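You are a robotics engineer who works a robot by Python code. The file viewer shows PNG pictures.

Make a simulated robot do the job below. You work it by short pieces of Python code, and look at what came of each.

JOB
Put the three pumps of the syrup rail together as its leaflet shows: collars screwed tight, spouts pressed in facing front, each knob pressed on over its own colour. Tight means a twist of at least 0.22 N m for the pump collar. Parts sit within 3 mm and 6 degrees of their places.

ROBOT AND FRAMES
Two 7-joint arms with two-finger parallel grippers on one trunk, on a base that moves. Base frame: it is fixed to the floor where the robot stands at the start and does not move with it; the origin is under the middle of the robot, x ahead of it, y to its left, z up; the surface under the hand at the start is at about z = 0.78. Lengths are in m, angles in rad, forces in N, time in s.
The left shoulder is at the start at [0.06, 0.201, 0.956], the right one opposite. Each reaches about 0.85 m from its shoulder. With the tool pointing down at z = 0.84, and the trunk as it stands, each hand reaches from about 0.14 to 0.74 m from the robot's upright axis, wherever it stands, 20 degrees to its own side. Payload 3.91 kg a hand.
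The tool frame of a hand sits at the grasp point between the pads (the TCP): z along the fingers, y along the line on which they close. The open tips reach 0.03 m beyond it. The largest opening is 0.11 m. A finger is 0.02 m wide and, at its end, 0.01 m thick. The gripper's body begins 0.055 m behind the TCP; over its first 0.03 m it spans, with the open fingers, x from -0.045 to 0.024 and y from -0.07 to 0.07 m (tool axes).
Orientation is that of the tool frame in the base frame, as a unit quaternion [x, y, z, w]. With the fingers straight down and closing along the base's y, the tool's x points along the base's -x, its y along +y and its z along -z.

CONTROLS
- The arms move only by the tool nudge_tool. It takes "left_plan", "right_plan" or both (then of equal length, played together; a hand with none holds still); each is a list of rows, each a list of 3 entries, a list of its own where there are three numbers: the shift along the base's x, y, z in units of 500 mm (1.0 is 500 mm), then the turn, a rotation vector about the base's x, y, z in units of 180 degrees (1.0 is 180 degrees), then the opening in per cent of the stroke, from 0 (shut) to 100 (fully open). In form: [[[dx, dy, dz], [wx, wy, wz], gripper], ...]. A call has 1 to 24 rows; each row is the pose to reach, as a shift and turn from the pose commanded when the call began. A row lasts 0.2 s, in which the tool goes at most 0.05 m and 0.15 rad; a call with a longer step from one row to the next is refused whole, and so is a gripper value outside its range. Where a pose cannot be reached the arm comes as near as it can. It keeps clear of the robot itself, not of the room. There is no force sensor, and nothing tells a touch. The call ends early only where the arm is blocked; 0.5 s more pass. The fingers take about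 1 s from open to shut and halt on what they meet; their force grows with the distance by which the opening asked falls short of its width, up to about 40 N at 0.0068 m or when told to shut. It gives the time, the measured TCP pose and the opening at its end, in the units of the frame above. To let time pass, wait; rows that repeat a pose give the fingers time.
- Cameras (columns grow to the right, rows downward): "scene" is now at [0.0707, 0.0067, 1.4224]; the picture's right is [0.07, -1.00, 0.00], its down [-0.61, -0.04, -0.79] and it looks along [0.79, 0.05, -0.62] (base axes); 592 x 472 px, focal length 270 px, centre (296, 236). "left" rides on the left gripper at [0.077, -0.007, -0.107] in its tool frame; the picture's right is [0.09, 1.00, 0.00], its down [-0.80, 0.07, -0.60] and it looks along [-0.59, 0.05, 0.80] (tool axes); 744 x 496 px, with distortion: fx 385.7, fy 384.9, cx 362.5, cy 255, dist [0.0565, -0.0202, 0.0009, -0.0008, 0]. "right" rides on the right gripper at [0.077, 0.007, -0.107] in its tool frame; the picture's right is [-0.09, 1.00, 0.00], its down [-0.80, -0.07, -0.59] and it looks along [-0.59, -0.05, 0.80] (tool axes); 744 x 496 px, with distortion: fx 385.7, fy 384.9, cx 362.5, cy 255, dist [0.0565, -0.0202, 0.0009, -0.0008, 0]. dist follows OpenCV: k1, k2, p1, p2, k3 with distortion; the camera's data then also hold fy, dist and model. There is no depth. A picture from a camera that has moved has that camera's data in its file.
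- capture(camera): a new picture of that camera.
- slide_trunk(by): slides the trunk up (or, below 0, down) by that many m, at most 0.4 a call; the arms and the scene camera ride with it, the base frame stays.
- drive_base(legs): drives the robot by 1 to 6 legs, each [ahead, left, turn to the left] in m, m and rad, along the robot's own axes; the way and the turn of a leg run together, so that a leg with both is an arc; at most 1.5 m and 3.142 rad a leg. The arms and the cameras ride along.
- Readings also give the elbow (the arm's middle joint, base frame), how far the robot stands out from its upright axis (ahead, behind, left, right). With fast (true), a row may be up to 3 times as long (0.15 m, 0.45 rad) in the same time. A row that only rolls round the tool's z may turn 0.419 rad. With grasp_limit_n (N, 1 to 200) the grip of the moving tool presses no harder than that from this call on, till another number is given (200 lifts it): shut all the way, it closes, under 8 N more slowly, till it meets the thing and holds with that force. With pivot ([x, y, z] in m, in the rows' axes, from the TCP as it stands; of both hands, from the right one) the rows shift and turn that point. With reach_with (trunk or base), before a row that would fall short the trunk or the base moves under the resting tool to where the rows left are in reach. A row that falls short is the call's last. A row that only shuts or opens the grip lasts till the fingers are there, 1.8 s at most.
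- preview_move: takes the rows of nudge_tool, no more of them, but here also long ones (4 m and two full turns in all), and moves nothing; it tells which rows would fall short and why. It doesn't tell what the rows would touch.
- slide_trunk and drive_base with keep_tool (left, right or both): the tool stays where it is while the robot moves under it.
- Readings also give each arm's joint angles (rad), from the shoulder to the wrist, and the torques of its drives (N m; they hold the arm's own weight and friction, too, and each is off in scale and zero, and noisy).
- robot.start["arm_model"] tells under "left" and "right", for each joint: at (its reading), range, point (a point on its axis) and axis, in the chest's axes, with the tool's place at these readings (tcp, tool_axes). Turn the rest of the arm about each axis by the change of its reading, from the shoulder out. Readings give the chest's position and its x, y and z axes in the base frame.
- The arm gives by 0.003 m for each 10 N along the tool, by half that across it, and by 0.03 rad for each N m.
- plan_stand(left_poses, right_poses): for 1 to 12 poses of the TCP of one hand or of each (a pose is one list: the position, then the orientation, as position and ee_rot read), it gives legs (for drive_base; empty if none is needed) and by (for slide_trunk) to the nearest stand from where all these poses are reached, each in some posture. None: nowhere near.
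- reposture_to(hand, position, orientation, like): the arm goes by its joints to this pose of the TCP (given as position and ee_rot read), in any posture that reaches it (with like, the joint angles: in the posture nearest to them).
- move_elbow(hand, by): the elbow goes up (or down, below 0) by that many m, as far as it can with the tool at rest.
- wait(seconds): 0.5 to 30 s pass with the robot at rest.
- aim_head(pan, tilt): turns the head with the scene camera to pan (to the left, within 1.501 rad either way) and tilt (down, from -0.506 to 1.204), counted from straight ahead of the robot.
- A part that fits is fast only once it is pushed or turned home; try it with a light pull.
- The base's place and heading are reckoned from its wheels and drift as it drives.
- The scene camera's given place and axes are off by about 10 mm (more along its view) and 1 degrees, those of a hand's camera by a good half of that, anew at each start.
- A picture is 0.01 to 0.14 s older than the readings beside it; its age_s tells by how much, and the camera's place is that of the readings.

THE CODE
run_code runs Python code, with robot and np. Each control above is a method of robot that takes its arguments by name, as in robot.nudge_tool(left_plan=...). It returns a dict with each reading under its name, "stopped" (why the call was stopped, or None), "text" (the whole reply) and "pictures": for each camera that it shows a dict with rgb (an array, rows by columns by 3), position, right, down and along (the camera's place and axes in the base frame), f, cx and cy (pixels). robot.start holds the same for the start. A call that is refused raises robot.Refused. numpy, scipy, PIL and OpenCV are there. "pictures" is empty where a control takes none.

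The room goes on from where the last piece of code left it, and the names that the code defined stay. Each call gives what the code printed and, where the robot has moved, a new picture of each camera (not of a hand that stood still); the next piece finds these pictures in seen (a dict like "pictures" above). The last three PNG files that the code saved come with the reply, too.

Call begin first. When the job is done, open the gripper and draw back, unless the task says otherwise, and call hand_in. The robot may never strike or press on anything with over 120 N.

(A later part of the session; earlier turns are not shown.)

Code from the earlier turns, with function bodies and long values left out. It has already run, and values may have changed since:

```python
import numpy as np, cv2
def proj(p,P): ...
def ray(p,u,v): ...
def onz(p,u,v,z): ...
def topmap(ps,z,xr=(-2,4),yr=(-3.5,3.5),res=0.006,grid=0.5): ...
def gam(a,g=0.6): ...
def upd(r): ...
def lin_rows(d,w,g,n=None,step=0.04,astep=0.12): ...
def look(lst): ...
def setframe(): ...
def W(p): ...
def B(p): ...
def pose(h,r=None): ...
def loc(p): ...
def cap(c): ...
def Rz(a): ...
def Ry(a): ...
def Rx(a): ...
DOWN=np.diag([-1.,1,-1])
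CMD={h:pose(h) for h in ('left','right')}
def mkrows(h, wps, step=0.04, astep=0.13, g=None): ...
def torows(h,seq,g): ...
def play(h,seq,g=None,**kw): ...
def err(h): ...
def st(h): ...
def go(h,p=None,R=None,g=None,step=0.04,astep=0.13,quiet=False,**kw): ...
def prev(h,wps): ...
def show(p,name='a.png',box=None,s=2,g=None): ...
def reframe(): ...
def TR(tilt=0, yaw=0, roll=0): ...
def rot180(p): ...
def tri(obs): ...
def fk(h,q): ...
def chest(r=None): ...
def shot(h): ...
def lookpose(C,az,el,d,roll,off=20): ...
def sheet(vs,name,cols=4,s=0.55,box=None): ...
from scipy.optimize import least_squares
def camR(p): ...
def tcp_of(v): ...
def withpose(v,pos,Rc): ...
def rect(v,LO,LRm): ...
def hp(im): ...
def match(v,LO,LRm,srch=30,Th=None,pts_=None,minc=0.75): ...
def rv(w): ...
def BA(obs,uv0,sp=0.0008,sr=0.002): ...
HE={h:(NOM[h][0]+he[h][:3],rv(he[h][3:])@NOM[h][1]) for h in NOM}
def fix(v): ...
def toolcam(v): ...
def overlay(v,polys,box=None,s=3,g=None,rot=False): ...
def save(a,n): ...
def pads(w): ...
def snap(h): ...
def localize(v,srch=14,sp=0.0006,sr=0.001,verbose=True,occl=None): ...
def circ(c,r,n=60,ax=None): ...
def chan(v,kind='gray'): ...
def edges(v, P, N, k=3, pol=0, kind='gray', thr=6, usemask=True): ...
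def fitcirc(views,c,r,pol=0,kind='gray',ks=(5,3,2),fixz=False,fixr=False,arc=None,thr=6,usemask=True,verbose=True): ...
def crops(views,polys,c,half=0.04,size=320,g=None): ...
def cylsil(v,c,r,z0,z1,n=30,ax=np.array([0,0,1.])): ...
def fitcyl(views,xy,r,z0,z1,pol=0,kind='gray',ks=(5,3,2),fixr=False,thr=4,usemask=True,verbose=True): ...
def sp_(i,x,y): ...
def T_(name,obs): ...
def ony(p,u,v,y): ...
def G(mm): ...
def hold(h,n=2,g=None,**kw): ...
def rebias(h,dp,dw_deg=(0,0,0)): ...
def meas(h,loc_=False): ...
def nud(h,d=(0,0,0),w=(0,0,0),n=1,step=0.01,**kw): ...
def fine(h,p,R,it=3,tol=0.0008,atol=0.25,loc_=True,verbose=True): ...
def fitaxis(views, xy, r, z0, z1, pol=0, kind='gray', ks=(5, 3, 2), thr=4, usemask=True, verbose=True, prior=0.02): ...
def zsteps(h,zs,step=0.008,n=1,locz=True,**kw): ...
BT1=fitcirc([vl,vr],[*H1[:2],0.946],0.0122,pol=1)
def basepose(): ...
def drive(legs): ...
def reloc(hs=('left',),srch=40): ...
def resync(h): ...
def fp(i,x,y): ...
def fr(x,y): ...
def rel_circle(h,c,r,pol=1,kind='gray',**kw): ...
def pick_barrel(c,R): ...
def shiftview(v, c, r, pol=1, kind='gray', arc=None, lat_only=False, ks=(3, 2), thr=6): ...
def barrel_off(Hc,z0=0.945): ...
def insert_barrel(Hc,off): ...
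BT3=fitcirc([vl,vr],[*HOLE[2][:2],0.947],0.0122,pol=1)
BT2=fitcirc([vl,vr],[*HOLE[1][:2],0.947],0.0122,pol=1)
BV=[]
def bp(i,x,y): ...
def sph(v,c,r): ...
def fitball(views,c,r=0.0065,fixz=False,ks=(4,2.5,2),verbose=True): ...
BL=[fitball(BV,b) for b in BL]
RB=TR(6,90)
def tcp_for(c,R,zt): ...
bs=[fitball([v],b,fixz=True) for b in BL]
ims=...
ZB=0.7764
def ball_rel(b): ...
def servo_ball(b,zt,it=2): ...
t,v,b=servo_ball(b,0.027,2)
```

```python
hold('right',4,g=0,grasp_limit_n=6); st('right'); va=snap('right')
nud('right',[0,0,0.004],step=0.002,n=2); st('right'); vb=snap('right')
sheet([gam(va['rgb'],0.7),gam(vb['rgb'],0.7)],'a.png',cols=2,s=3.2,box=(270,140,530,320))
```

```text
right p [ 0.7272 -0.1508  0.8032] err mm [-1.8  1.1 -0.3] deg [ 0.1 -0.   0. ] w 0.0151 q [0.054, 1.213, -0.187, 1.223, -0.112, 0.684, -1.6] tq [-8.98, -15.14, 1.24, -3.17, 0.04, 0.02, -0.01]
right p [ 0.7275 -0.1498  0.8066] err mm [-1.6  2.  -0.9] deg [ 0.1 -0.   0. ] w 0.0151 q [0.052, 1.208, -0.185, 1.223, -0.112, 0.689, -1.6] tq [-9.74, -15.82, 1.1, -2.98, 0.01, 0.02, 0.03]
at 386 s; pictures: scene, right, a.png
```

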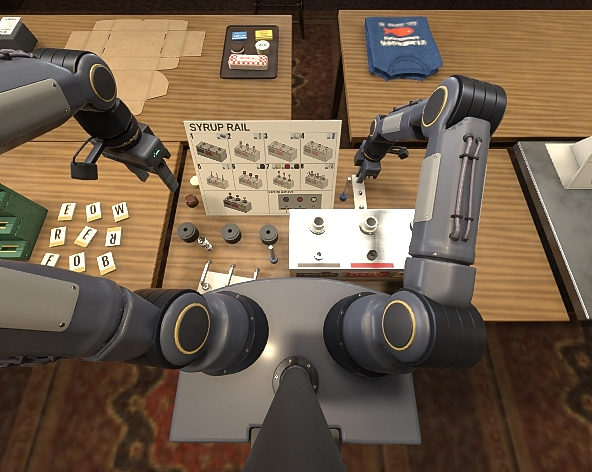

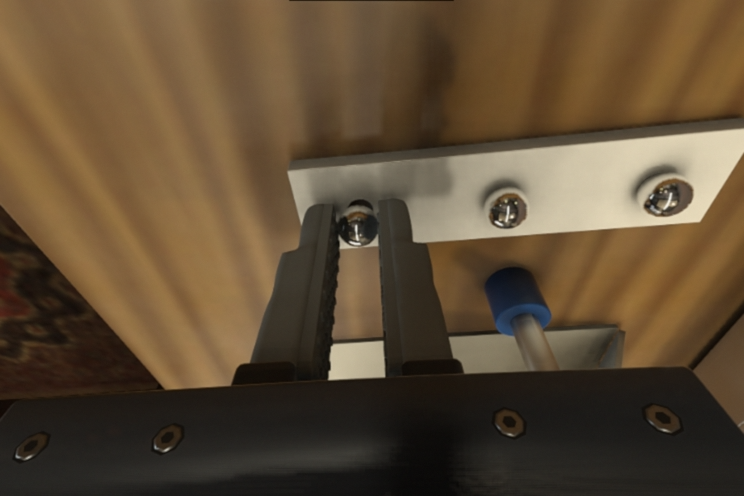

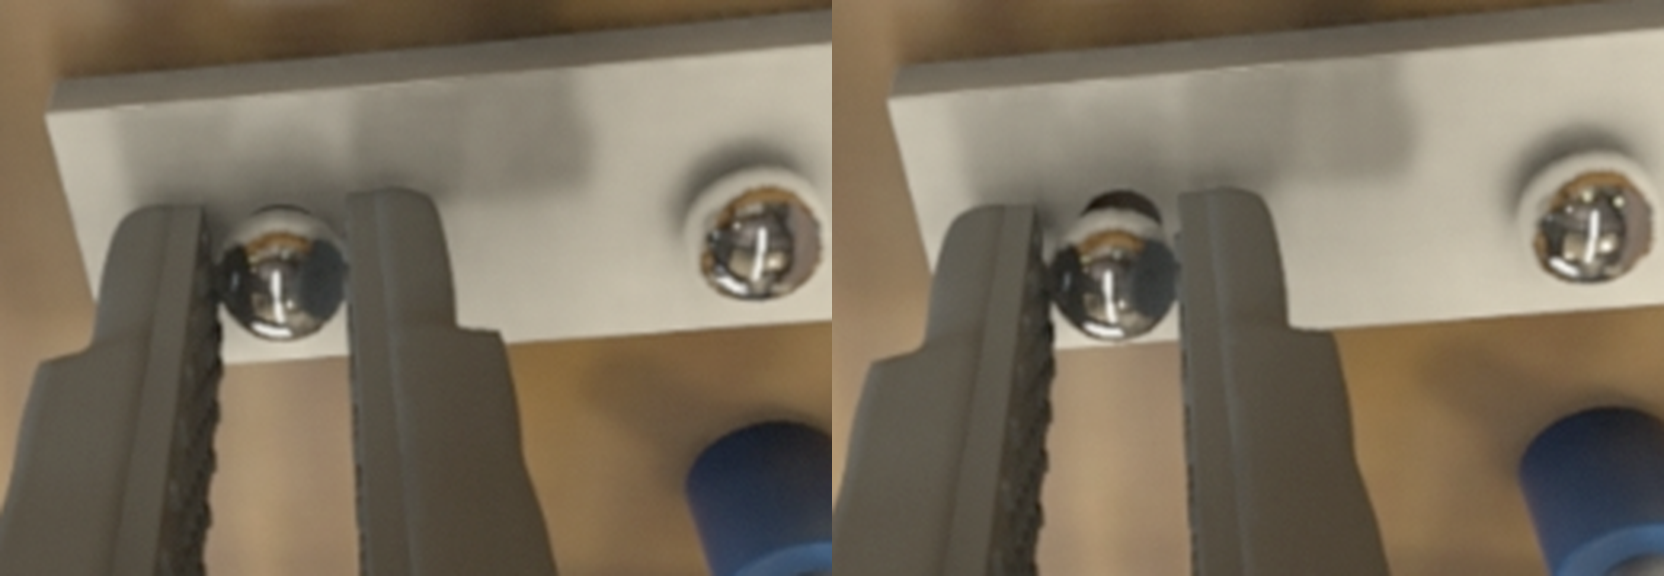

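```python
nud('right',[0,0,-0.004],step=0.002,n=2); hold('right',3,g=G(24)); st('right')
vc=snap('right')
# hole/ball geometry from views: fit far-side silhouette only with r=8mm
def fitball2(views,c,r=0.0079,fixz=False,fixr=True,ks=(3,2,1.5),verbose=True):
    x=np.array([*c,r],float); free=[0,1]+([] if fixz else [2])+([] if fixr else [3])
    for k in ks:
        E=[]
        for v in views:
            P=sph(v,x[:3],x[3])[:-1]; N=(P-x[:3])/x[3]
            up=N[:,2]/np.abs(N[:,2]).max()
            i,px,n=edges(v,P,N,k,1,'gray',8,False); m=up[i]>0.55
            i2,px2,n2=edges(v,P,N,k,-1,'gray',2,False); m2=up[i2]<-0.4
            E.append((v,np.vstack([N[i[m]],N[i2[m2]]]),np.vstack([px[m],px2[m2]]),np.vstack([n[m],n2[m2]])))
        def f(y,sep=False):
            z=x.copy(); z[free]=y
            o=[((proj(v,z[:3]+z[3]*N)[0]-px)*n).sum(1) for v,N,px,n in E]
            return o if sep else np.concatenate(o)
        x[free]=least_squares(f,x[free],loss='cauchy',f_scale=0.5,x_scale=0.001).x
    if verbose: print('ball',x.round(4),[(len(e),round(float(np.median(abs(e))),2)) for e in f(x[free],True)])
    return x[:3]
BL2=[fitball2(BV+[v],b-[0,0.0005,0.002],fixr=False) for b in BL]
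ims=[]
for w in BV+[v,vc]: ims+=crops([w],[sph(w,BL2[1],0.0079)],BL2[1],0.016,400,0.9)
for w in [va,vc]: ims+=crops([w],[sph(w,BL2[2],0.0079)],BL2[2],0.016,400,0.7)
sheet(ims,'a.png',cols=4,s=1)
```

```text
right p [ 0.728  -0.1504  0.803 ] err mm [-1.1  1.5 -0.5] deg [-0.2  0.2  0.1] w 0.0236 q [0.054, 1.216, -0.185, 1.216, -0.112, 0.689, -1.599] tq [-9.26, -15.69, 1.18, -3.16, 0.02, 0.02, -0.01]
ball [ 0.6173 -0.1504  0.7741  0.0075] [(34, 0.41), (40, 0.29), (36, 0.44), (28, 0.33), (38, 0.59)]
ball [ 0.6724 -0.1498  0.7739  0.0076] [(36, 0.44), (41, 0.21), (34, 0.58), (25, 0.31), (40, 0.35)]
ball [ 0.727  -0.1495  0.7745  0.0074] [(39, 0.25), (39, 0.2), (37, 0.45), (31, 0.32), (37, 0.65)]
at 388 s; pictures: scene, right, a.png
```

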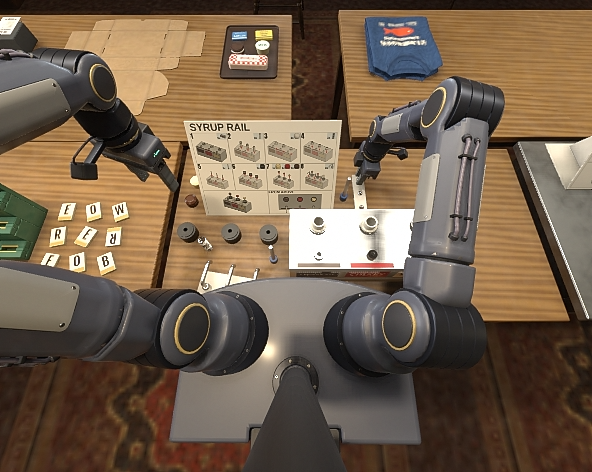

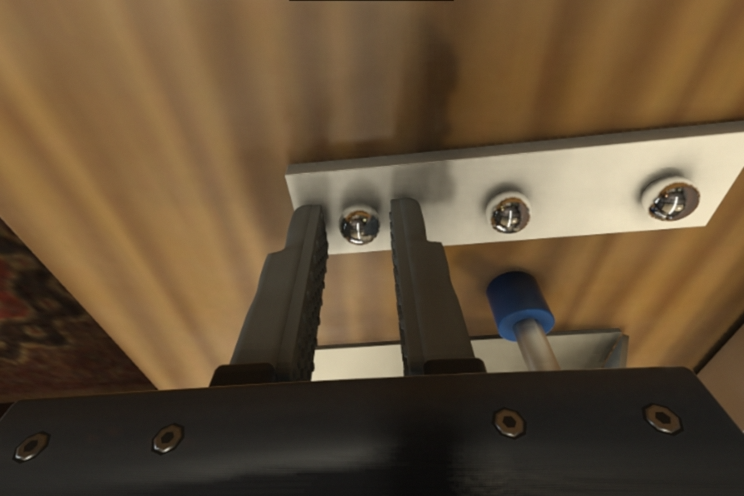

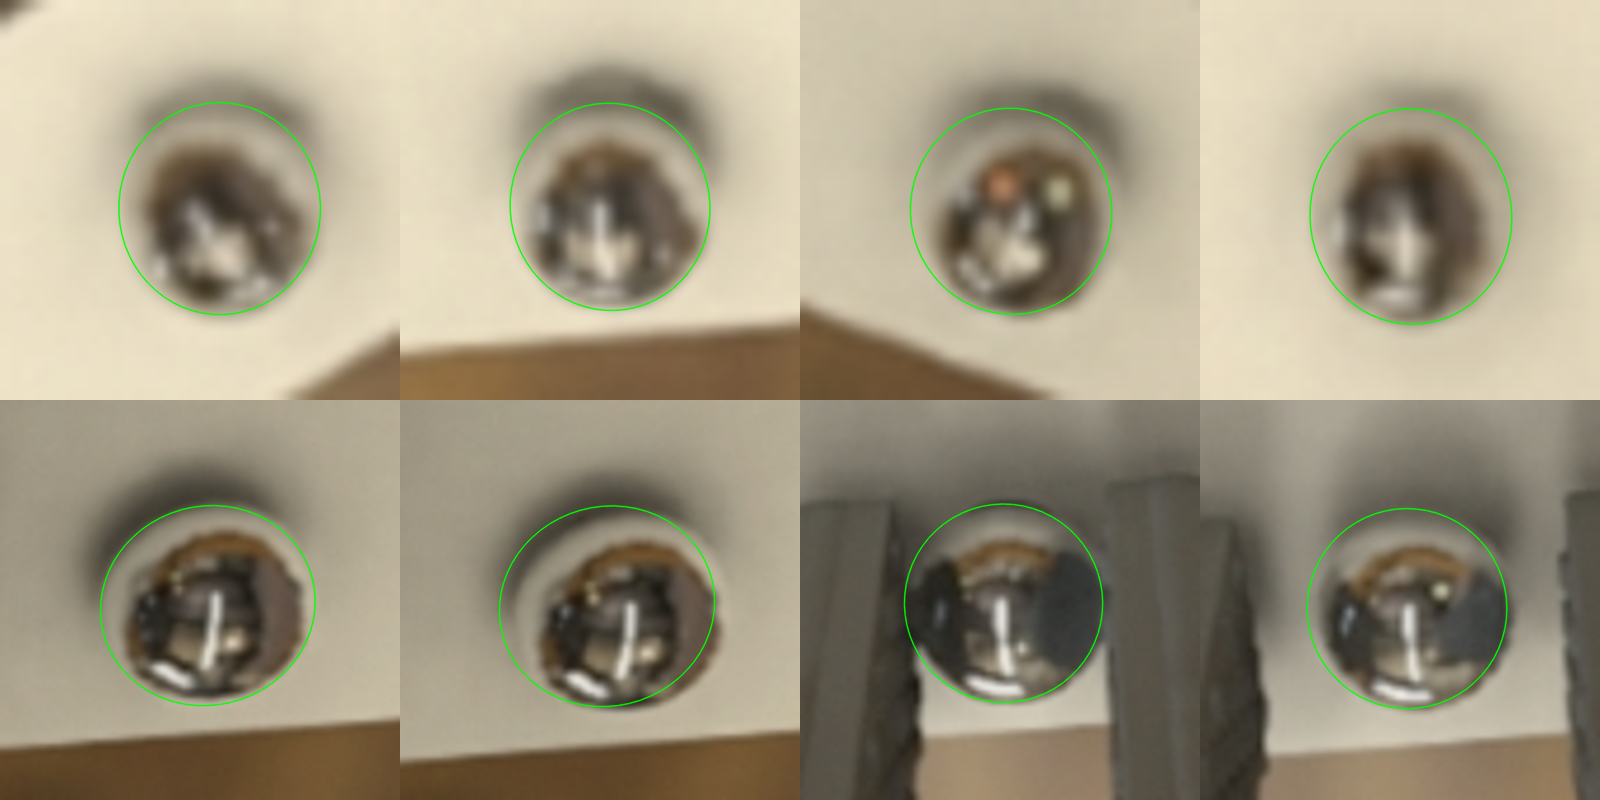

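```python
ZB=0.774
def ball_rel(b):
    v=snap('right'); p,R=pose('right')
    dz=(p[2]-v['tp'][2])/2; v['position']=v['position']+[0,0,dz]; v['tp']=v['tp']+[0,0,dz]
    bb=fitball2([v],[b[0],b[1],ZB],r=0.0077,fixz=True,verbose=False,ks=(4,3,2)); t=v['tR'].T@(bb-v['tp']); print(' ball in tool mm',(t*1000).round(1),'z readings',p[2].round(4),(v['tp'][2]-dz).round(4),'cmd',CMD['right'][0][2].round(4)); return t,v,bb
t,v,b=servo_ball(BL2[2],0.0258,2)
hold('right',4,g=0,grasp_limit_n=8); st('right'); va=snap('right')
nud('right',[0,0,0.02],step=0.005,n=1); st('right'); vb=snap('right')
sheet([gam(va['rgb'],0.7),gam(vb['rgb'],0.7)],'a.png',cols=2,s=3.2,box=(270,140,530,320))
```

```text
ball in tool mm [ 0.3  0.9 29.5] z readings 0.803 0.8037 cmd 0.8035
 ball in tool mm [-0.9 -0.1 26.2] z readings 0.8001 0.7999 cmd 0.7998
 ball in tool mm [ 0.5 -0.2 26. ] z readings 0.8002 0.7997 cmd 0.7994
right p [ 0.7261 -0.1509  0.7998] err mm [-2.2 -0.   0.4] deg [-0.2 -0.1  0. ] w 0.0149 q [0.054, 1.222, -0.185, 1.223, -0.113, 0.672, -1.597] tq [-9.11, -15.57, 1.17, -3.1, 0.04, 0.04, 0.01]
right p [ 0.7286 -0.1506  0.8199] err mm [0.3 0.3 0.5] deg [-0.2 -0.1  0. ] w 0.0149 q [0.04, 1.175, -0.185, 1.248, -0.117, 0.696, -1.59] tq [-9.22, -15.44, 1.31, -2.96, 0.06, 0.1, -0.03]
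at 393 s; pictures: scene, right, a.png
```

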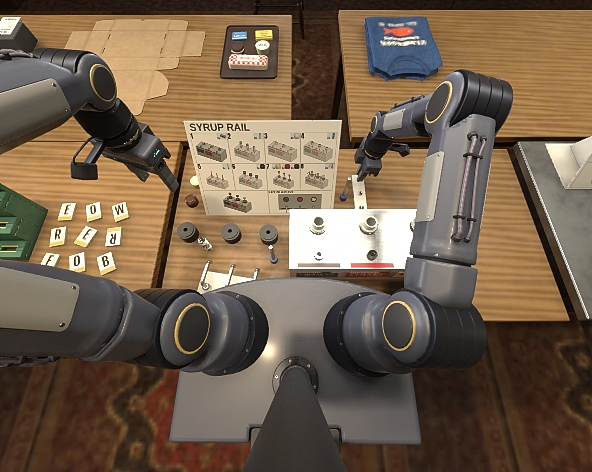

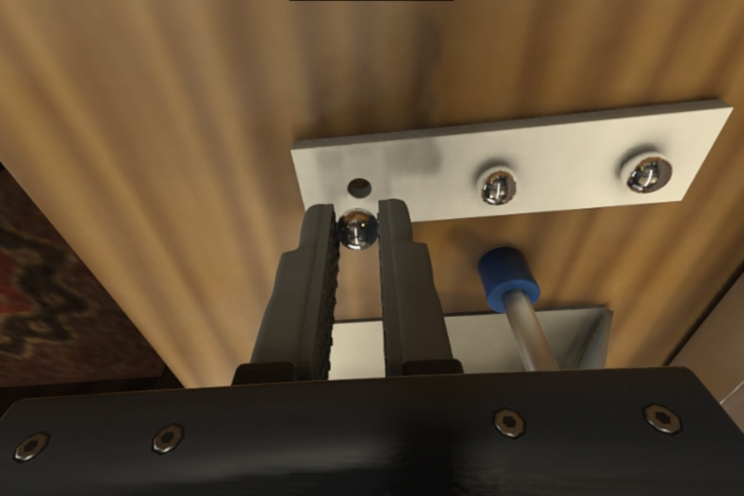

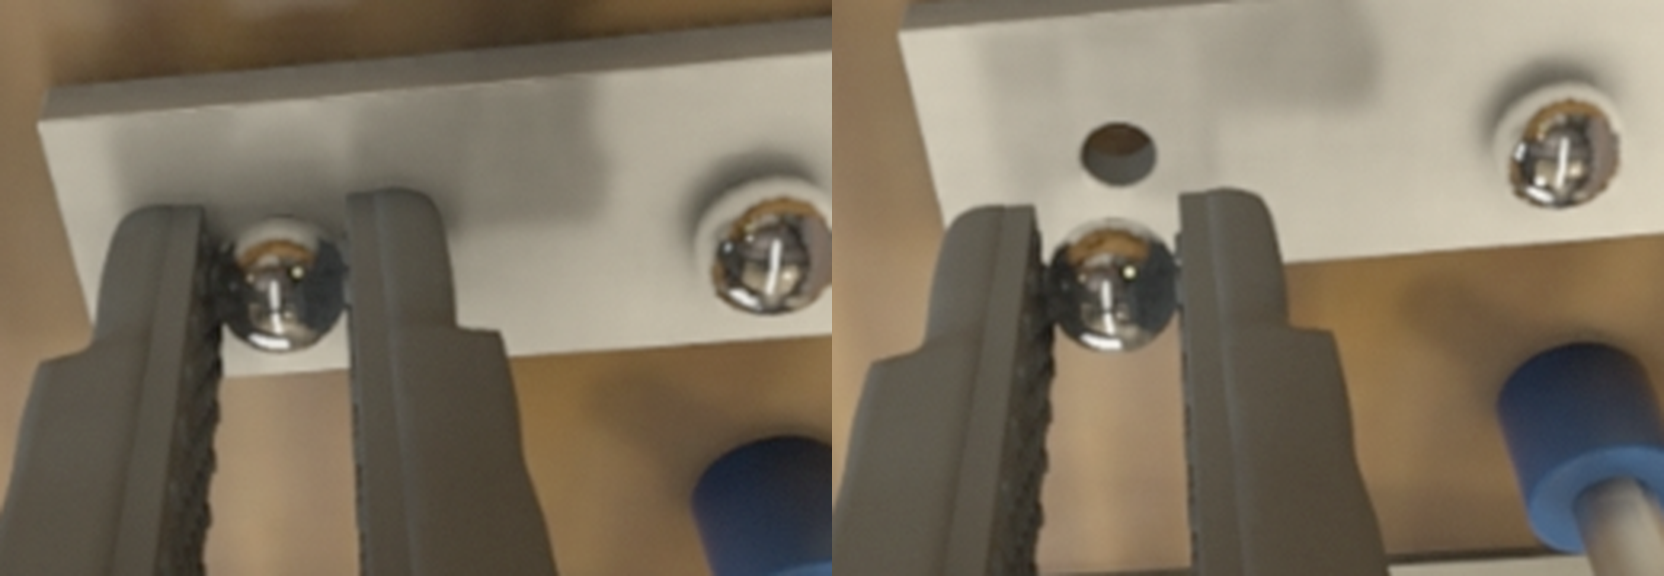

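```python
BT=[BT1[:3].copy(),BT2[:3].copy(),BT3[:3].copy()]
for b in BT: b[2]=0.9471
def over_barrel(h,k,R,z,tol=0.0006,it=3,arc=None):
    go(h,[BT[k][0],BT[k][1],z],R,step=0.015); hold(h,1)
    for i in range(it):
        v=snap(h); x=fitcirc([v],BT[k],0.0122,pol=1,fixz=True,fixr=True,usemask=False,arc=arc,ks=(5,3,2))
        d=x[:2]-v['tp'][:2]; print('  mouth rel mm',(d*1000).round(2),'z',v['tp'][2].round(4))
        if np.abs(d).max()<tol or i==it-1: break
        assert np.abs(d).max()<0.005
        nud(h,[0.85*d[0],0.85*d[1],0],n=2)
    return v,x
def carry_ball(k):
    p=CMD['right'][0]; go('right',p-RB[:,2]*(1.03-p[2]),RB,step=0.025)
    go('right',[BT[k][0],BT[k][1],1.04],TR(0,0,45),step=0.025,astep=0.1)
    v,x=over_barrel('right',k,TR(0,0,45),1.01,arc=(-1,-0.3))
    nud('right',[0,0,0.9795-CMD['right'][0][2]],step=0.01,n=2); st('right')
    v=snap('right')
    save(overlay(v,[circ(BT[k],0.0122)],(260,130,460,300),5,0.8),'a.png')
carry_ball(0)
```

```text
right p [ 0.7243 -0.1727  1.0302] err mm [-3.9  0.2  1.4] deg [-0.2 -0.2 -0. ] w 0.0149 q [-0.066, 0.766, -0.192, 1.279, -0.127, 1.087, -1.583] tq [-8.72, -12.92, 1.55, -4.74, 0.04, 0.1, 0.05]
right p [0.4817 0.0084 1.0396] err mm [-0.9  0.2 -0.4] deg [ 0.1  0.3 -0. ] w 0.0149 q [-0.92, 0.48, -0.426, 2.11, -0.155, 0.773, -0.141] tq [-3.56, -6.58, 0.9, -3.41, 0.06, 0.16, -0.05]
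right p [0.4825 0.0089 1.0103] err mm [-0.1  0.7  0.3] deg [0.1 0.3 0.1] w 0.0149 q [-0.876, 0.555, -0.41, 2.138, -0.145, 0.665, -0.157] tq [-4.87, -7.3, 0.29, -2.82, -0.07, 0.05, 0.02]
c [0.4828 0.009  0.9471] dia mm 24.4 [(43, 0.1)]
  mouth rel mm [ 1.   -0.29] z 1.0098
c [0.4824 0.009  0.9471] dia mm 24.4 [(43, 0.1)]
  mouth rel mm [0.47 0.38] z 1.0117
right p [0.482  0.009  0.9804] err mm [-1.4  1.   0.9] deg [0.1 0.2 0.1] w 0.0149 q [-0.853, 0.642, -0.419, 2.154, -0.106, 0.56, -0.199] tq [-4.89, -8.0, 0.43, -2.55, -0.01, 0.13, 0.01]
at 402 s; pictures: scene, right, a.png
```

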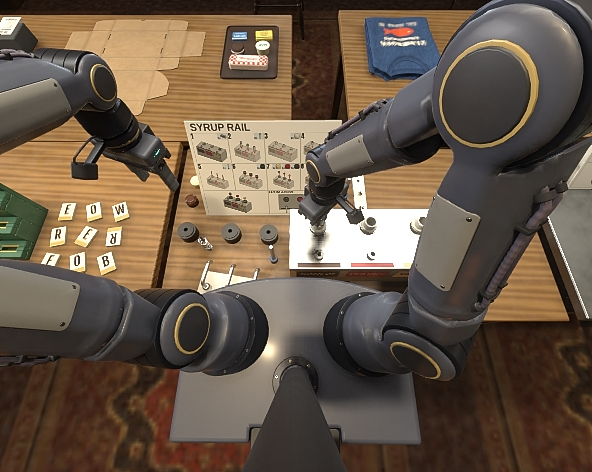

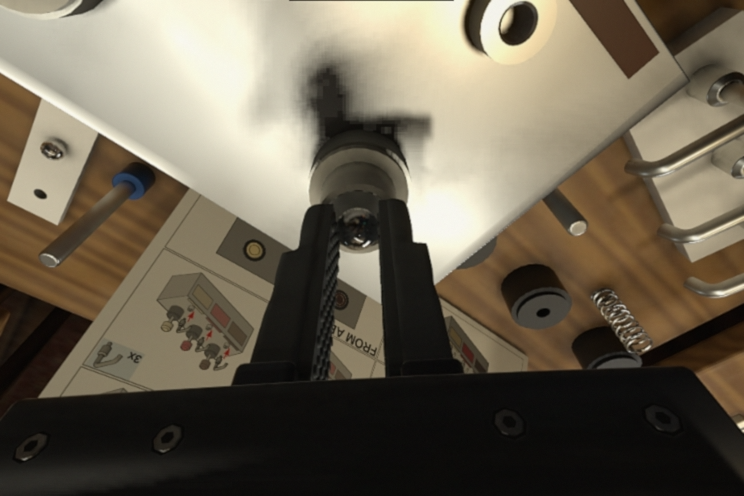

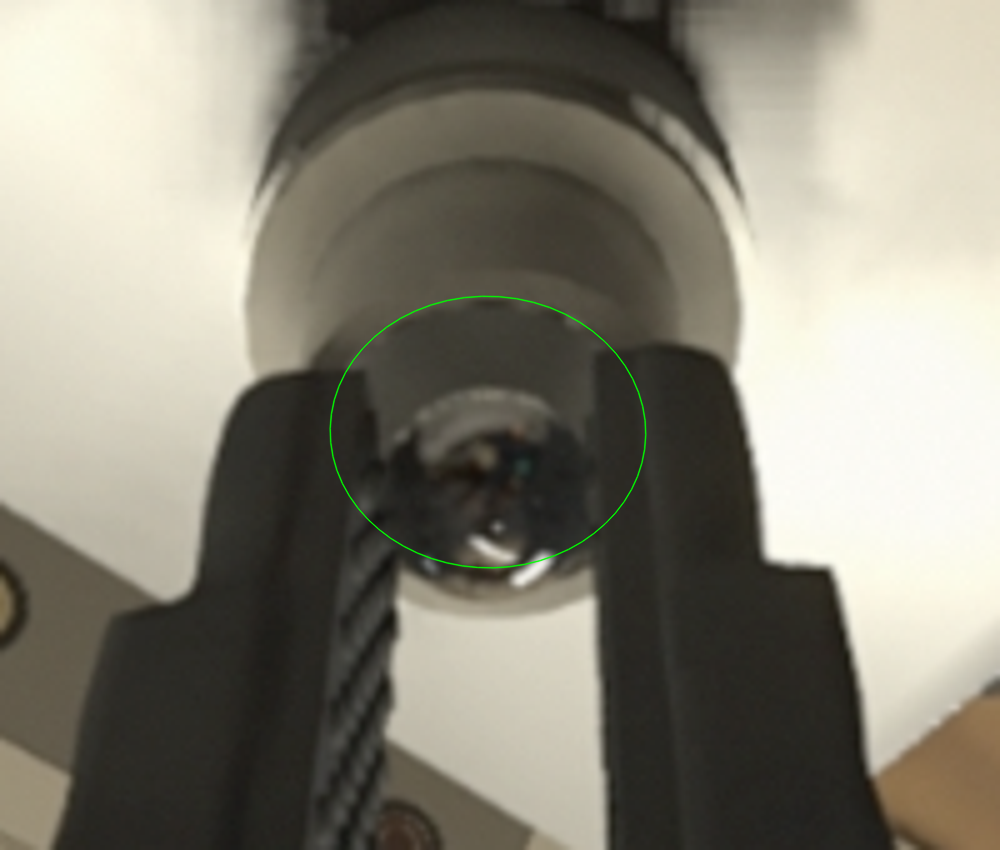

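```python
def look_in(h,k,yaw,zc=1.15,name='a.png'):
    R=Rz(yaw)@Ry(14)@DOWN
    cam=np.array([BT[k][0],BT[k][1],zc]); p=cam-R@HE[h][0]
    go(h,p,R,step=0.03); hold(h,1); v=snap(h)
    im=crops([v],[],BT[k],0.022,600,0.45)+crops([v],[],BT[k],0.022,600,1.0); sheet(im,name,cols=2,s=1); return v
def drop_ball():
    nud('right',[0,0,-0.0015],n=1); hold('right',3,g=G(20)); hold('right',3); nud('right',[0,0,0.05],step=0.02)
drop_ball()
v=look_in('right',0,45)
```

```text
right p [0.5243 0.0396 1.0394] err mm [-2.   0.3 -0.1] deg [-0.   0.1  0. ] w 0.0198 q [-0.876, 0.742, -0.401, 1.752, -0.093, 1.117, -0.178] tq [-5.01, -9.35, 0.51, -3.87, 0.02, 0.34, 0.01]
at 406 s; pictures: scene, right, a.png
```

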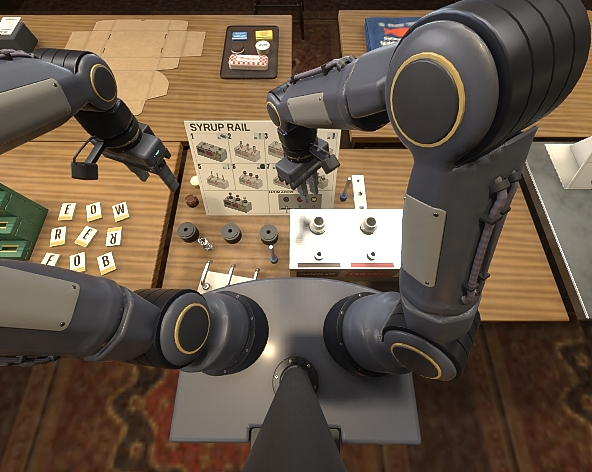

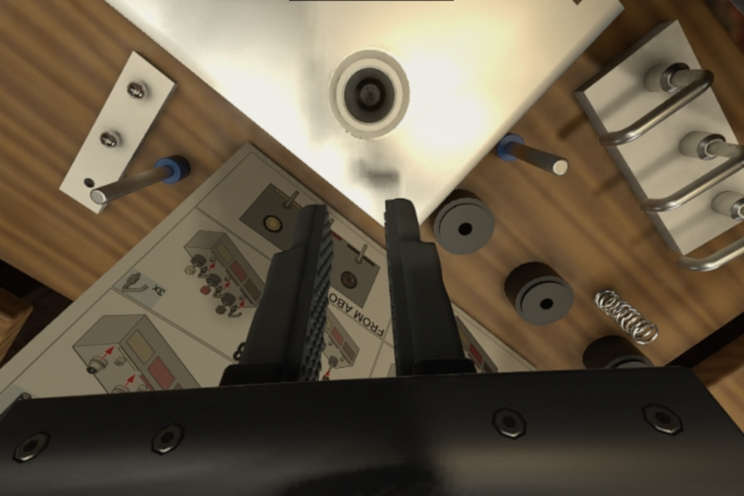

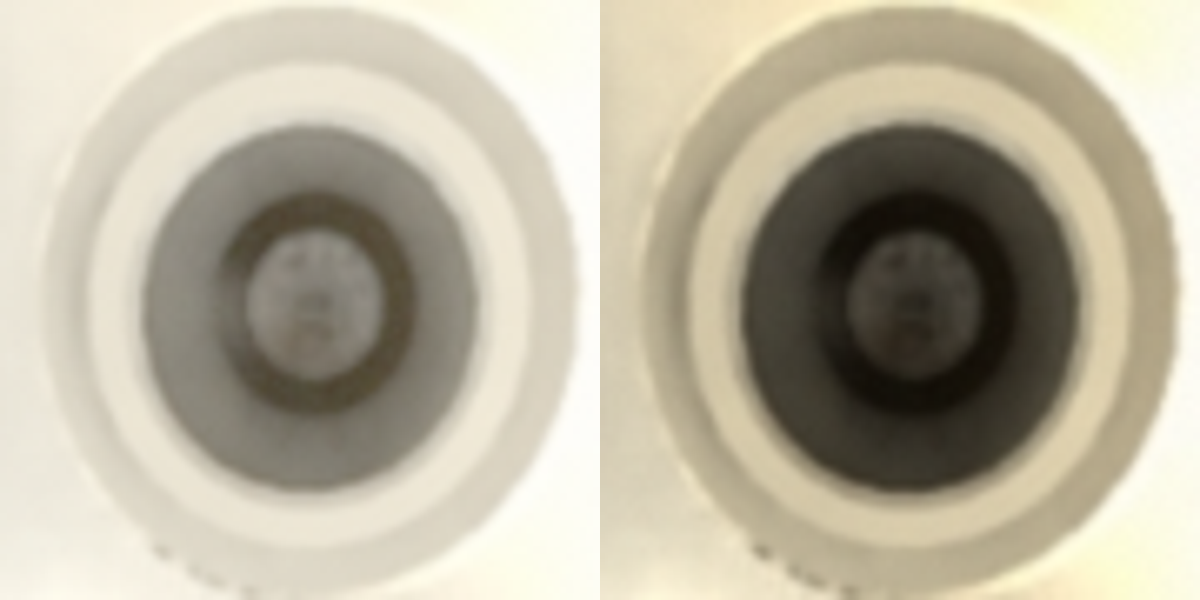

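```python
RB=TR(7,90)
def fetch_ball(b):
    go('right',[0.60,-0.17,1.06],TR(0,0,70),g=G(26))
    go('right',tcp_for(b,RB,0.2),RB,step=0.03)
    go('right',tcp_for(b,RB,0.07),RB,step=0.02); hold('right')
    t,v,b=servo_ball(b,0.04,1)
    t,v,b=servo_ball(b,0.0258,2)
    assert abs(t[0])<0.002 and abs(t[1])<0.002 and abs(t[2]-0.0258)<0.0012
    hold('right',4,g=0,grasp_limit_n=8); st('right'); va=snap('right')
    nud('right',-RB[:,2]*0.02,step=0.005,n=1); st('right'); vb=snap('right')
    sheet([gam(va['rgb'],0.7),gam(vb['rgb'],0.7)],'b.png',cols=2,s=3.2,box=(270,140,530,320))
fetch_ball(BL2[1])
```

```text
right p [ 0.5984 -0.1718  1.0599] err mm [-1.6 -1.8 -0.1] deg [-0.2 -0.   0.2] w 0.0255 q [-0.347, 0.436, -0.415, 1.799, -0.227, 0.939, -1.121] tq [-6.04, -7.79, 0.87, -3.91, -0.08, -0.09, 0.02]
right p [ 0.6713 -0.1737  0.9736] err mm [-1.   0.5  1.2] deg [0.3 0.1 0.3] w 0.0255 q [-0.035, 0.726, -0.209, 1.555, -0.11, 0.845, -1.623] tq [-7.85, -12.43, 1.51, -3.49, 0.03, -0.03, 0.06]
right p [ 0.6713 -0.1579  0.8434] err mm [-1.1  0.5  0. ] deg [0.2 0.1 0.2] w 0.0255 q [0.028, 1.014, -0.211, 1.532, -0.079, 0.574, -1.644] tq [-8.61, -13.68, 1.2, -2.38, 0.01, -0.07, 0.03]
 ball in tool mm [ 0.8 -1.3 70.1] z readings 0.8435 0.8439 cmd 0.8434
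 ball in tool mm [-0.2  1.  40.8] z readings 0.8141 0.8147 cmd 0.8134
 ball in tool mm [-0.2  1.  40.8] z readings 0.8141 0.8147 cmd 0.8134
 ball in tool mm [-0.3 -0.2 25.2] z readings 0.7989 0.799 cmd 0.7986
 ball in tool mm [ 0.2  0.4 25.3] z readings 0.7994 0.7988 cmd 0.7993
right p [ 0.6711 -0.1528  0.7998] err mm [-1.9  0.2  0.5] deg [0.2 0.3 0.2] w 0.0147 q [0.056, 1.126, -0.201, 1.473, -0.086, 0.522, -1.639] tq [-8.51, -14.4, 1.25, -2.37, 0.03, 0.04, 0.0]
right p [ 0.6722 -0.1564  0.8188] err mm [-0.8 -1.  -0.3] deg [0.1 0.2 0.2] w 0.0147 q [0.049, 1.075, -0.201, 1.499, -0.091, 0.548, -1.639] tq [-7.96, -14.21, 1.19, -2.29, 0.04, 0.18, -0.06]
at 418 s; pictures: scene, right, b.png
```

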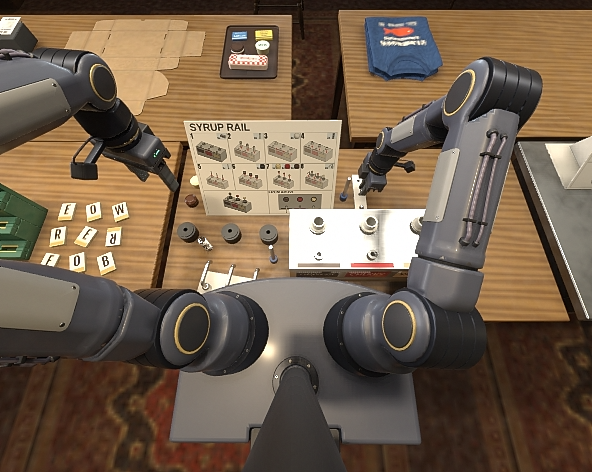

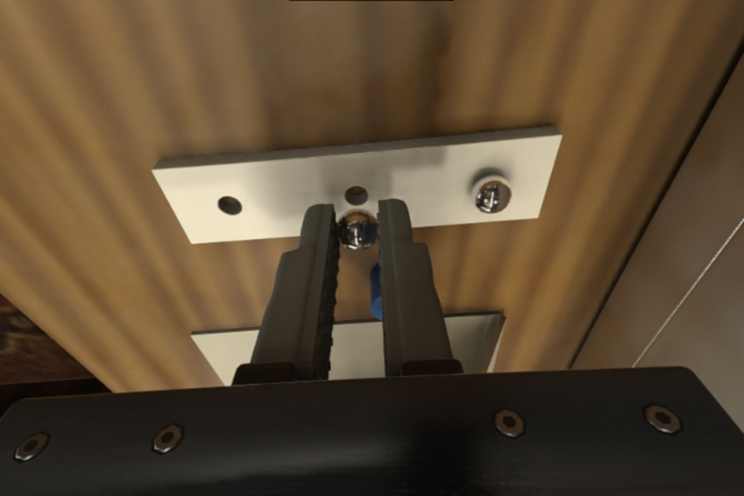

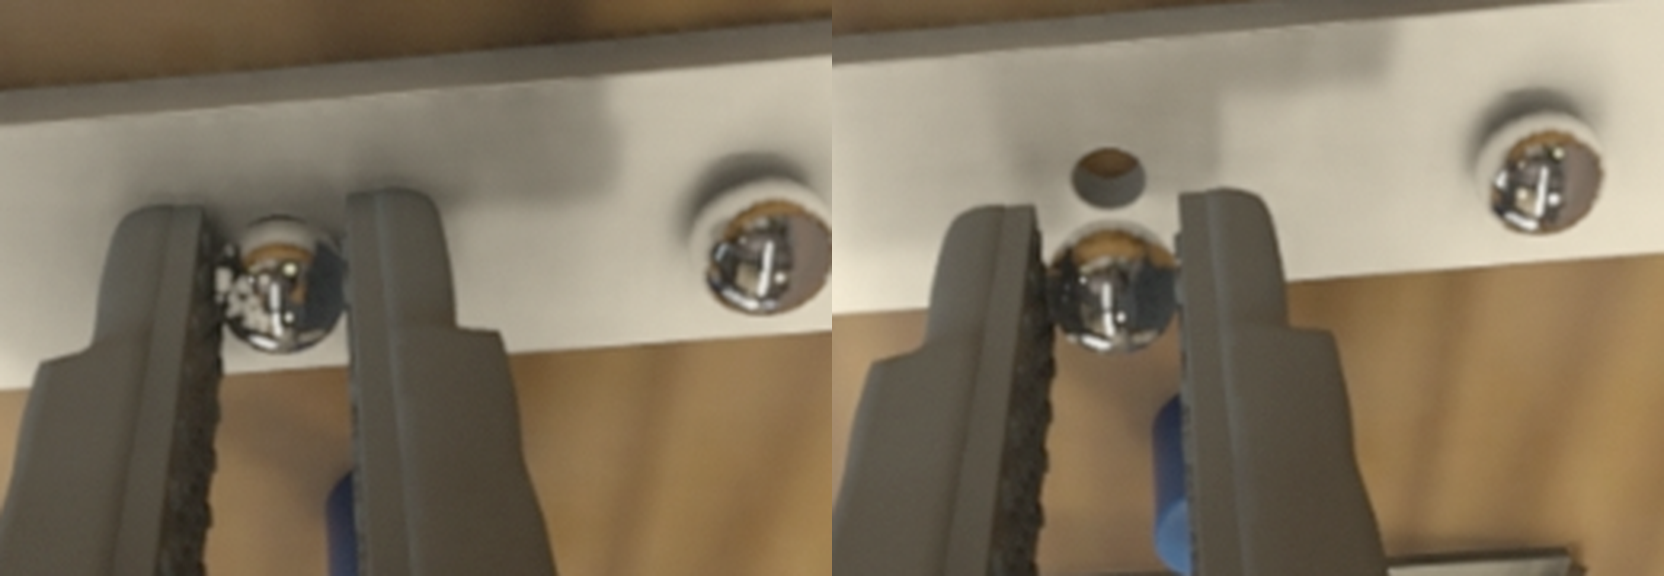

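```python
carry_ball(1)
```

```text
right p [ 0.6721 -0.1809  1.0291] err mm [-0.9  0.2  0.7] deg [0.1 0.2 0.2] w 0.0147 q [-0.072, 0.634, -0.222, 1.513, -0.112, 0.988, -1.62] tq [-6.37, -11.37, 1.67, -4.28, 0.05, 0.11, -0.06]
right p [ 0.4813 -0.1267  1.0414] err mm [-1.7 -0.9  1.4] deg [ 0.1 -0.2 -0.2] w 0.0147 q [-0.609, 0.239, -0.497, 2.234, -0.342, 0.764, -0.403] tq [-3.05, -3.73, 1.53, -3.57, 0.05, 0.15, -0.04]
right p [ 0.483  -0.1239  1.0095] err mm [-0.   1.9 -0.5] deg [-0.  0. -0.] w 0.0147 q [-0.592, 0.34, -0.532, 2.26, -0.302, 0.635, -0.452] tq [-4.13, -5.3, 1.14, -2.72, -0.08, -0.01, 0.03]
c [ 0.4835 -0.1243  0.9471] dia mm 24.4 [(43, 0.12)]
  mouth rel mm [ 0.33 -0.56] z 1.0085
right p [ 0.4811 -0.1254  0.9802] err mm [-2.   0.4  0.7] deg [ 0.1 -0.1  0.1] w 0.0147 q [-0.532, 0.436, -0.515, 2.285, -0.288, 0.506, -0.471] tq [-4.91, -6.07, 0.42, -2.25, -0.04, 0.14, 0.07]
at 425 s; pictures: scene, right, a.png
```

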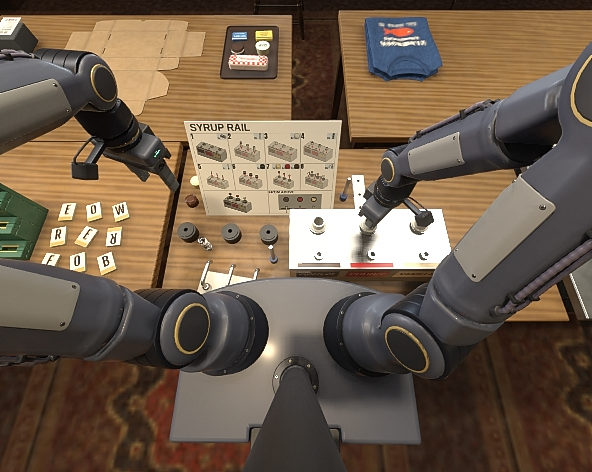

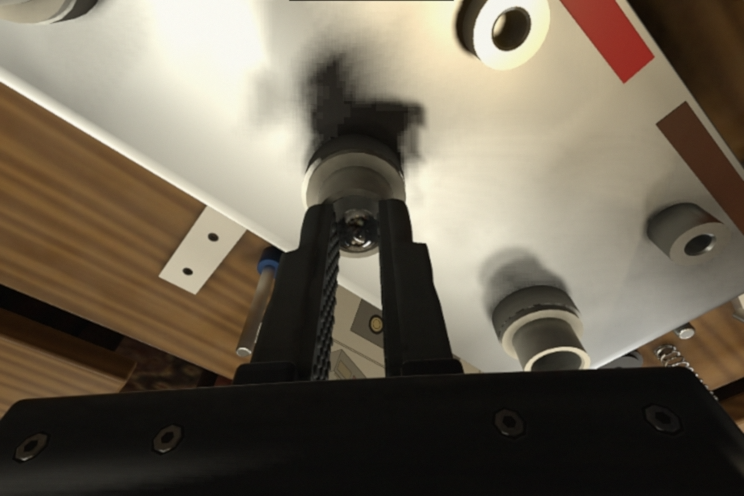

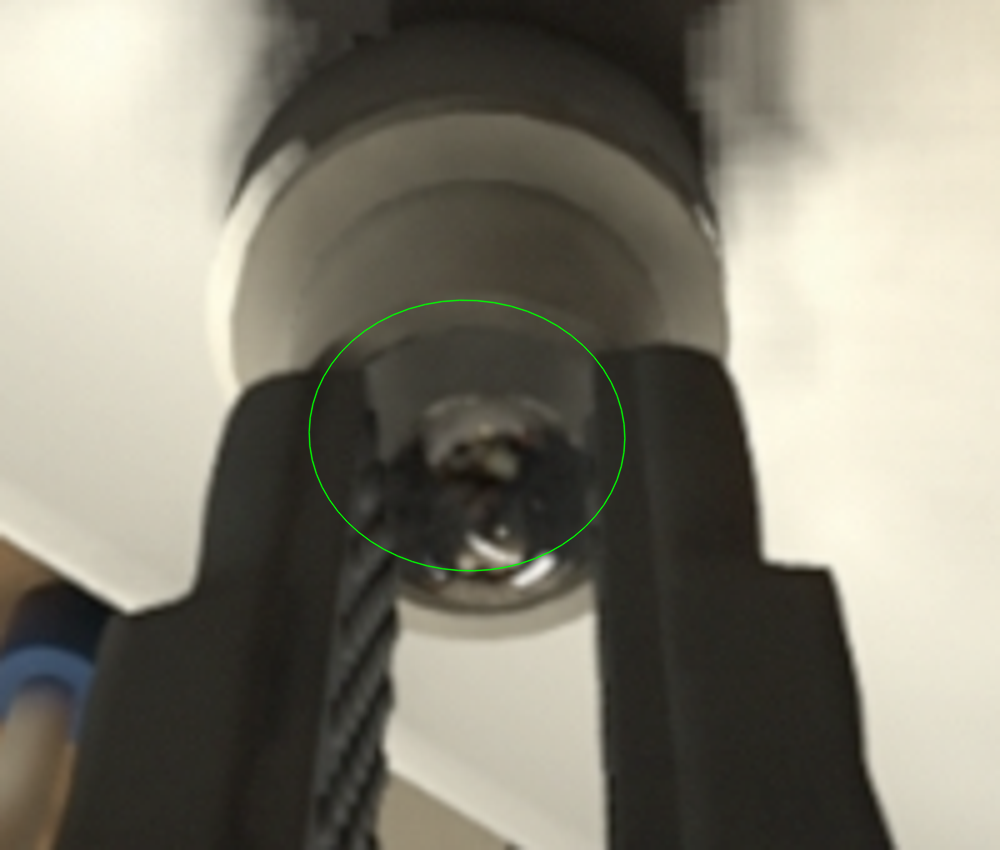

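```python
nud('right',[0.0012,0,0]); drop_ball()
v=look_in('right',1,45)
fetch_ball(BL2[0])
```

```text
right p [ 0.5269 -0.0943  1.0403] err mm [0.1 0.4 0.8] deg [-0.   0.1  0. ] w 0.0197 q [-0.663, 0.534, -0.469, 1.937, -0.265, 1.035, -0.363] tq [-4.82, -7.84, 0.18, -3.45, -0.13, 0.46, -0.05]
right p [ 0.5983 -0.17    1.0601] err mm [-1.7 -0.   0.1] deg [0.2 0.2 0.4] w 0.0257 q [-0.305, 0.428, -0.363, 1.796, -0.246, 0.949, -1.108] tq [-6.21, -8.47, 0.99, -3.86, -0.09, -0.07, 0.02]
right p [ 0.6155 -0.1729  0.9728] err mm [-1.8  1.8  0.1] deg [ 0.  -0.1  0.3] w 0.0257 q [-0.049, 0.613, -0.229, 1.785, -0.143, 0.728, -1.604] tq [-6.1, -10.93, 1.87, -3.22, -0.02, -0.02, -0.04]
right p [ 0.6164 -0.1571  0.8434] err mm [-0.9  1.9 -0.2] deg [ 0.  -0.1  0.3] w 0.0257 q [0.042, 0.934, -0.201, 1.756, -0.155, 0.428, -1.59] tq [-7.68, -12.83, 1.28, -1.84, 0.03, -0.03, 0.0]
 ball in tool mm [ 0.8 -1.  70. ] z readings 0.8435 0.8437 cmd 0.8436
 ball in tool mm [-0.8  0.4 39.4] z readings 0.8124 0.8135 cmd 0.8137
 ball in tool mm [-0.8  0.4 39.4] z readings 0.8124 0.8135 cmd 0.8137
 ball in tool mm [ 0.3 -1.7 26.5] z readings 0.8004 0.8003 cmd 0.8004
 ball in tool mm [ 0.7  0.3 25.3] z readings 0.7988 0.7996 cmd 0.7996
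right p [ 0.6176 -0.1526  0.7995] err mm [-2.1  1.3 -0.1] deg [-0.   0.2  0.3] w 0.0149 q [0.07, 1.058, -0.192, 1.696, -0.164, 0.365, -1.581] tq [-7.91, -13.11, 1.4, -1.78, 0.02, -0.03, -0.01]
right p [ 0.6187 -0.1548  0.8201] err mm [-0.9  1.6  0.6] deg [-0.   0.2  0.3] w 0.0149 q [0.061, 1.004, -0.192, 1.717, -0.166, 0.398, -1.58] tq [-7.99, -13.11, 1.37, -1.94, 0.06, 0.12, 0.02]
at 443 s; pictures: scene, right, a.png, b.png
```

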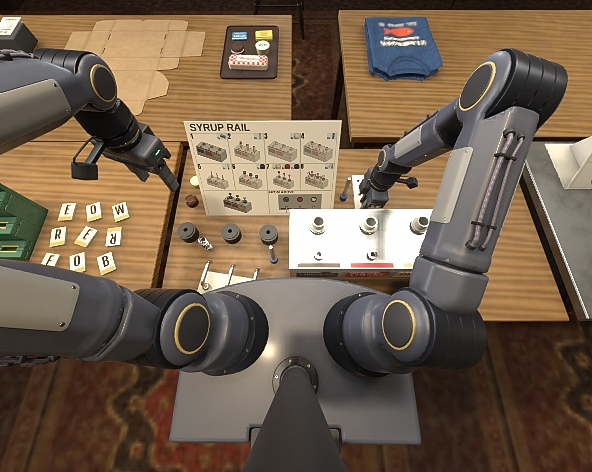

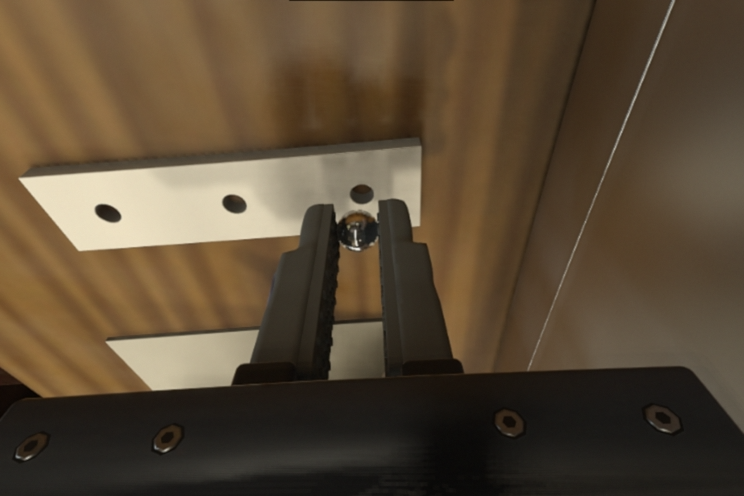

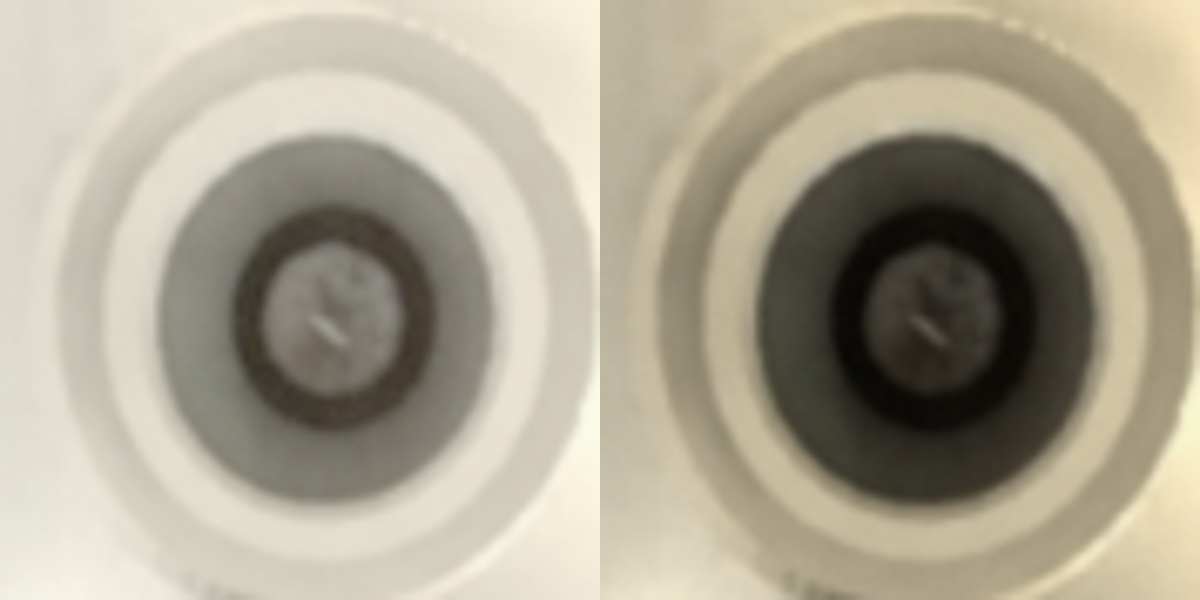

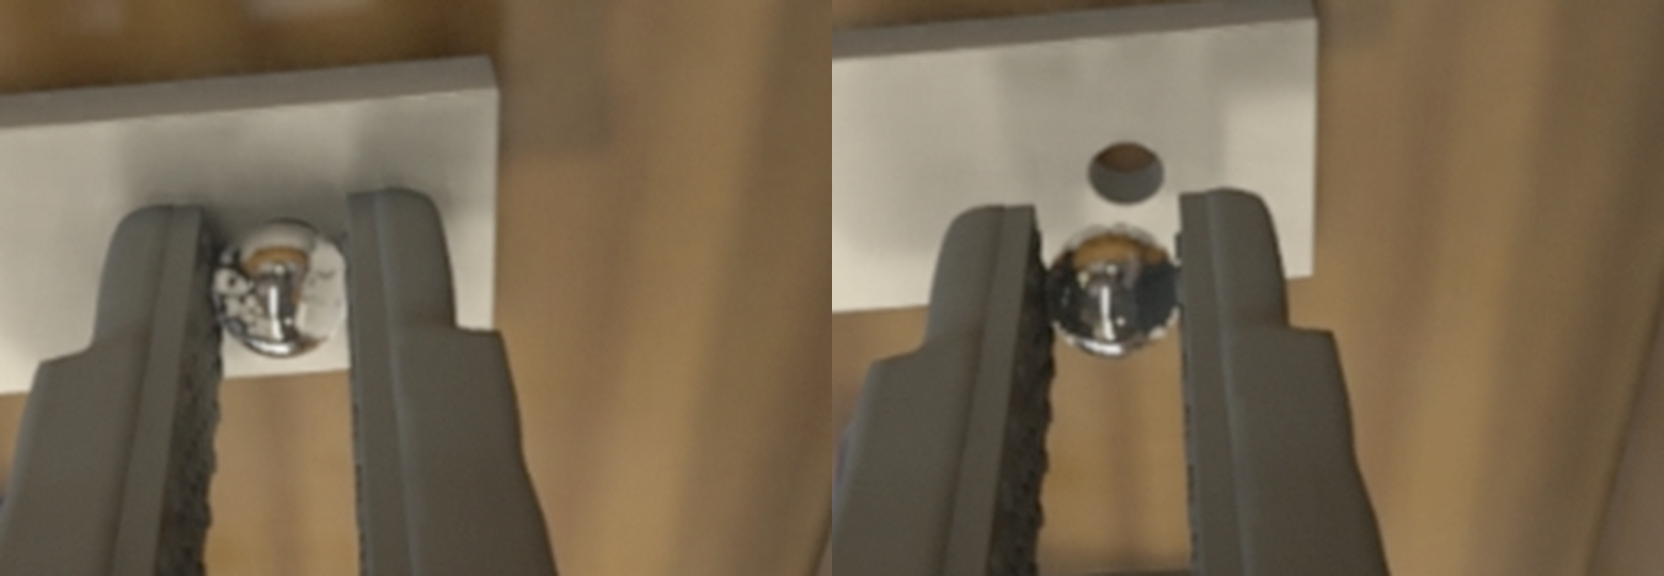

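```python
carry_ball(2)
```

```text
right p [ 0.6173 -0.1811  1.0266] err mm [-2.4  0.9 -1.8] deg [-0.1  0.1  0.3] w 0.0149 q [-0.082, 0.499, -0.229, 1.744, -0.154, 0.89, -1.593] tq [-5.79, -9.54, 1.72, -4.01, 0.1, 0.06, 0.01]
right p [ 0.4849 -0.26    1.0408] err mm [-1.1  0.4  0.8] deg [-0.  -0.2  0.3] w 0.0149 q [-0.185, 0.14, -0.517, 2.136, -0.372, 0.803, -0.862] tq [-3.49, -4.63, 1.56, -3.29, -0.02, 0.14, 0.0]
right p [ 0.4862 -0.2611  1.0092] err mm [ 0.2 -0.7 -0.8] deg [-0.2 -0.1  0.3] w 0.0149 q [-0.138, 0.232, -0.518, 2.159, -0.346, 0.681, -0.894] tq [-4.22, -5.82, 1.19, -2.89, -0.07, 0.01, 0.03]
c [ 0.4861 -0.2609  0.9471] dia mm 24.4 [(43, 0.14)]
  mouth rel mm [0.56 0.35] z 1.0107
right p [ 0.4852 -0.2602  0.9811] err mm [-0.8  0.2  1.6] deg [-0.2 -0.1  0.3] w 0.0149 q [-0.087, 0.316, -0.511, 2.182, -0.323, 0.567, -0.918] tq [-4.73, -6.58, 0.74, -2.33, -0.06, 0.06, 0.02]
at 450 s; pictures: scene, right, a.png
```

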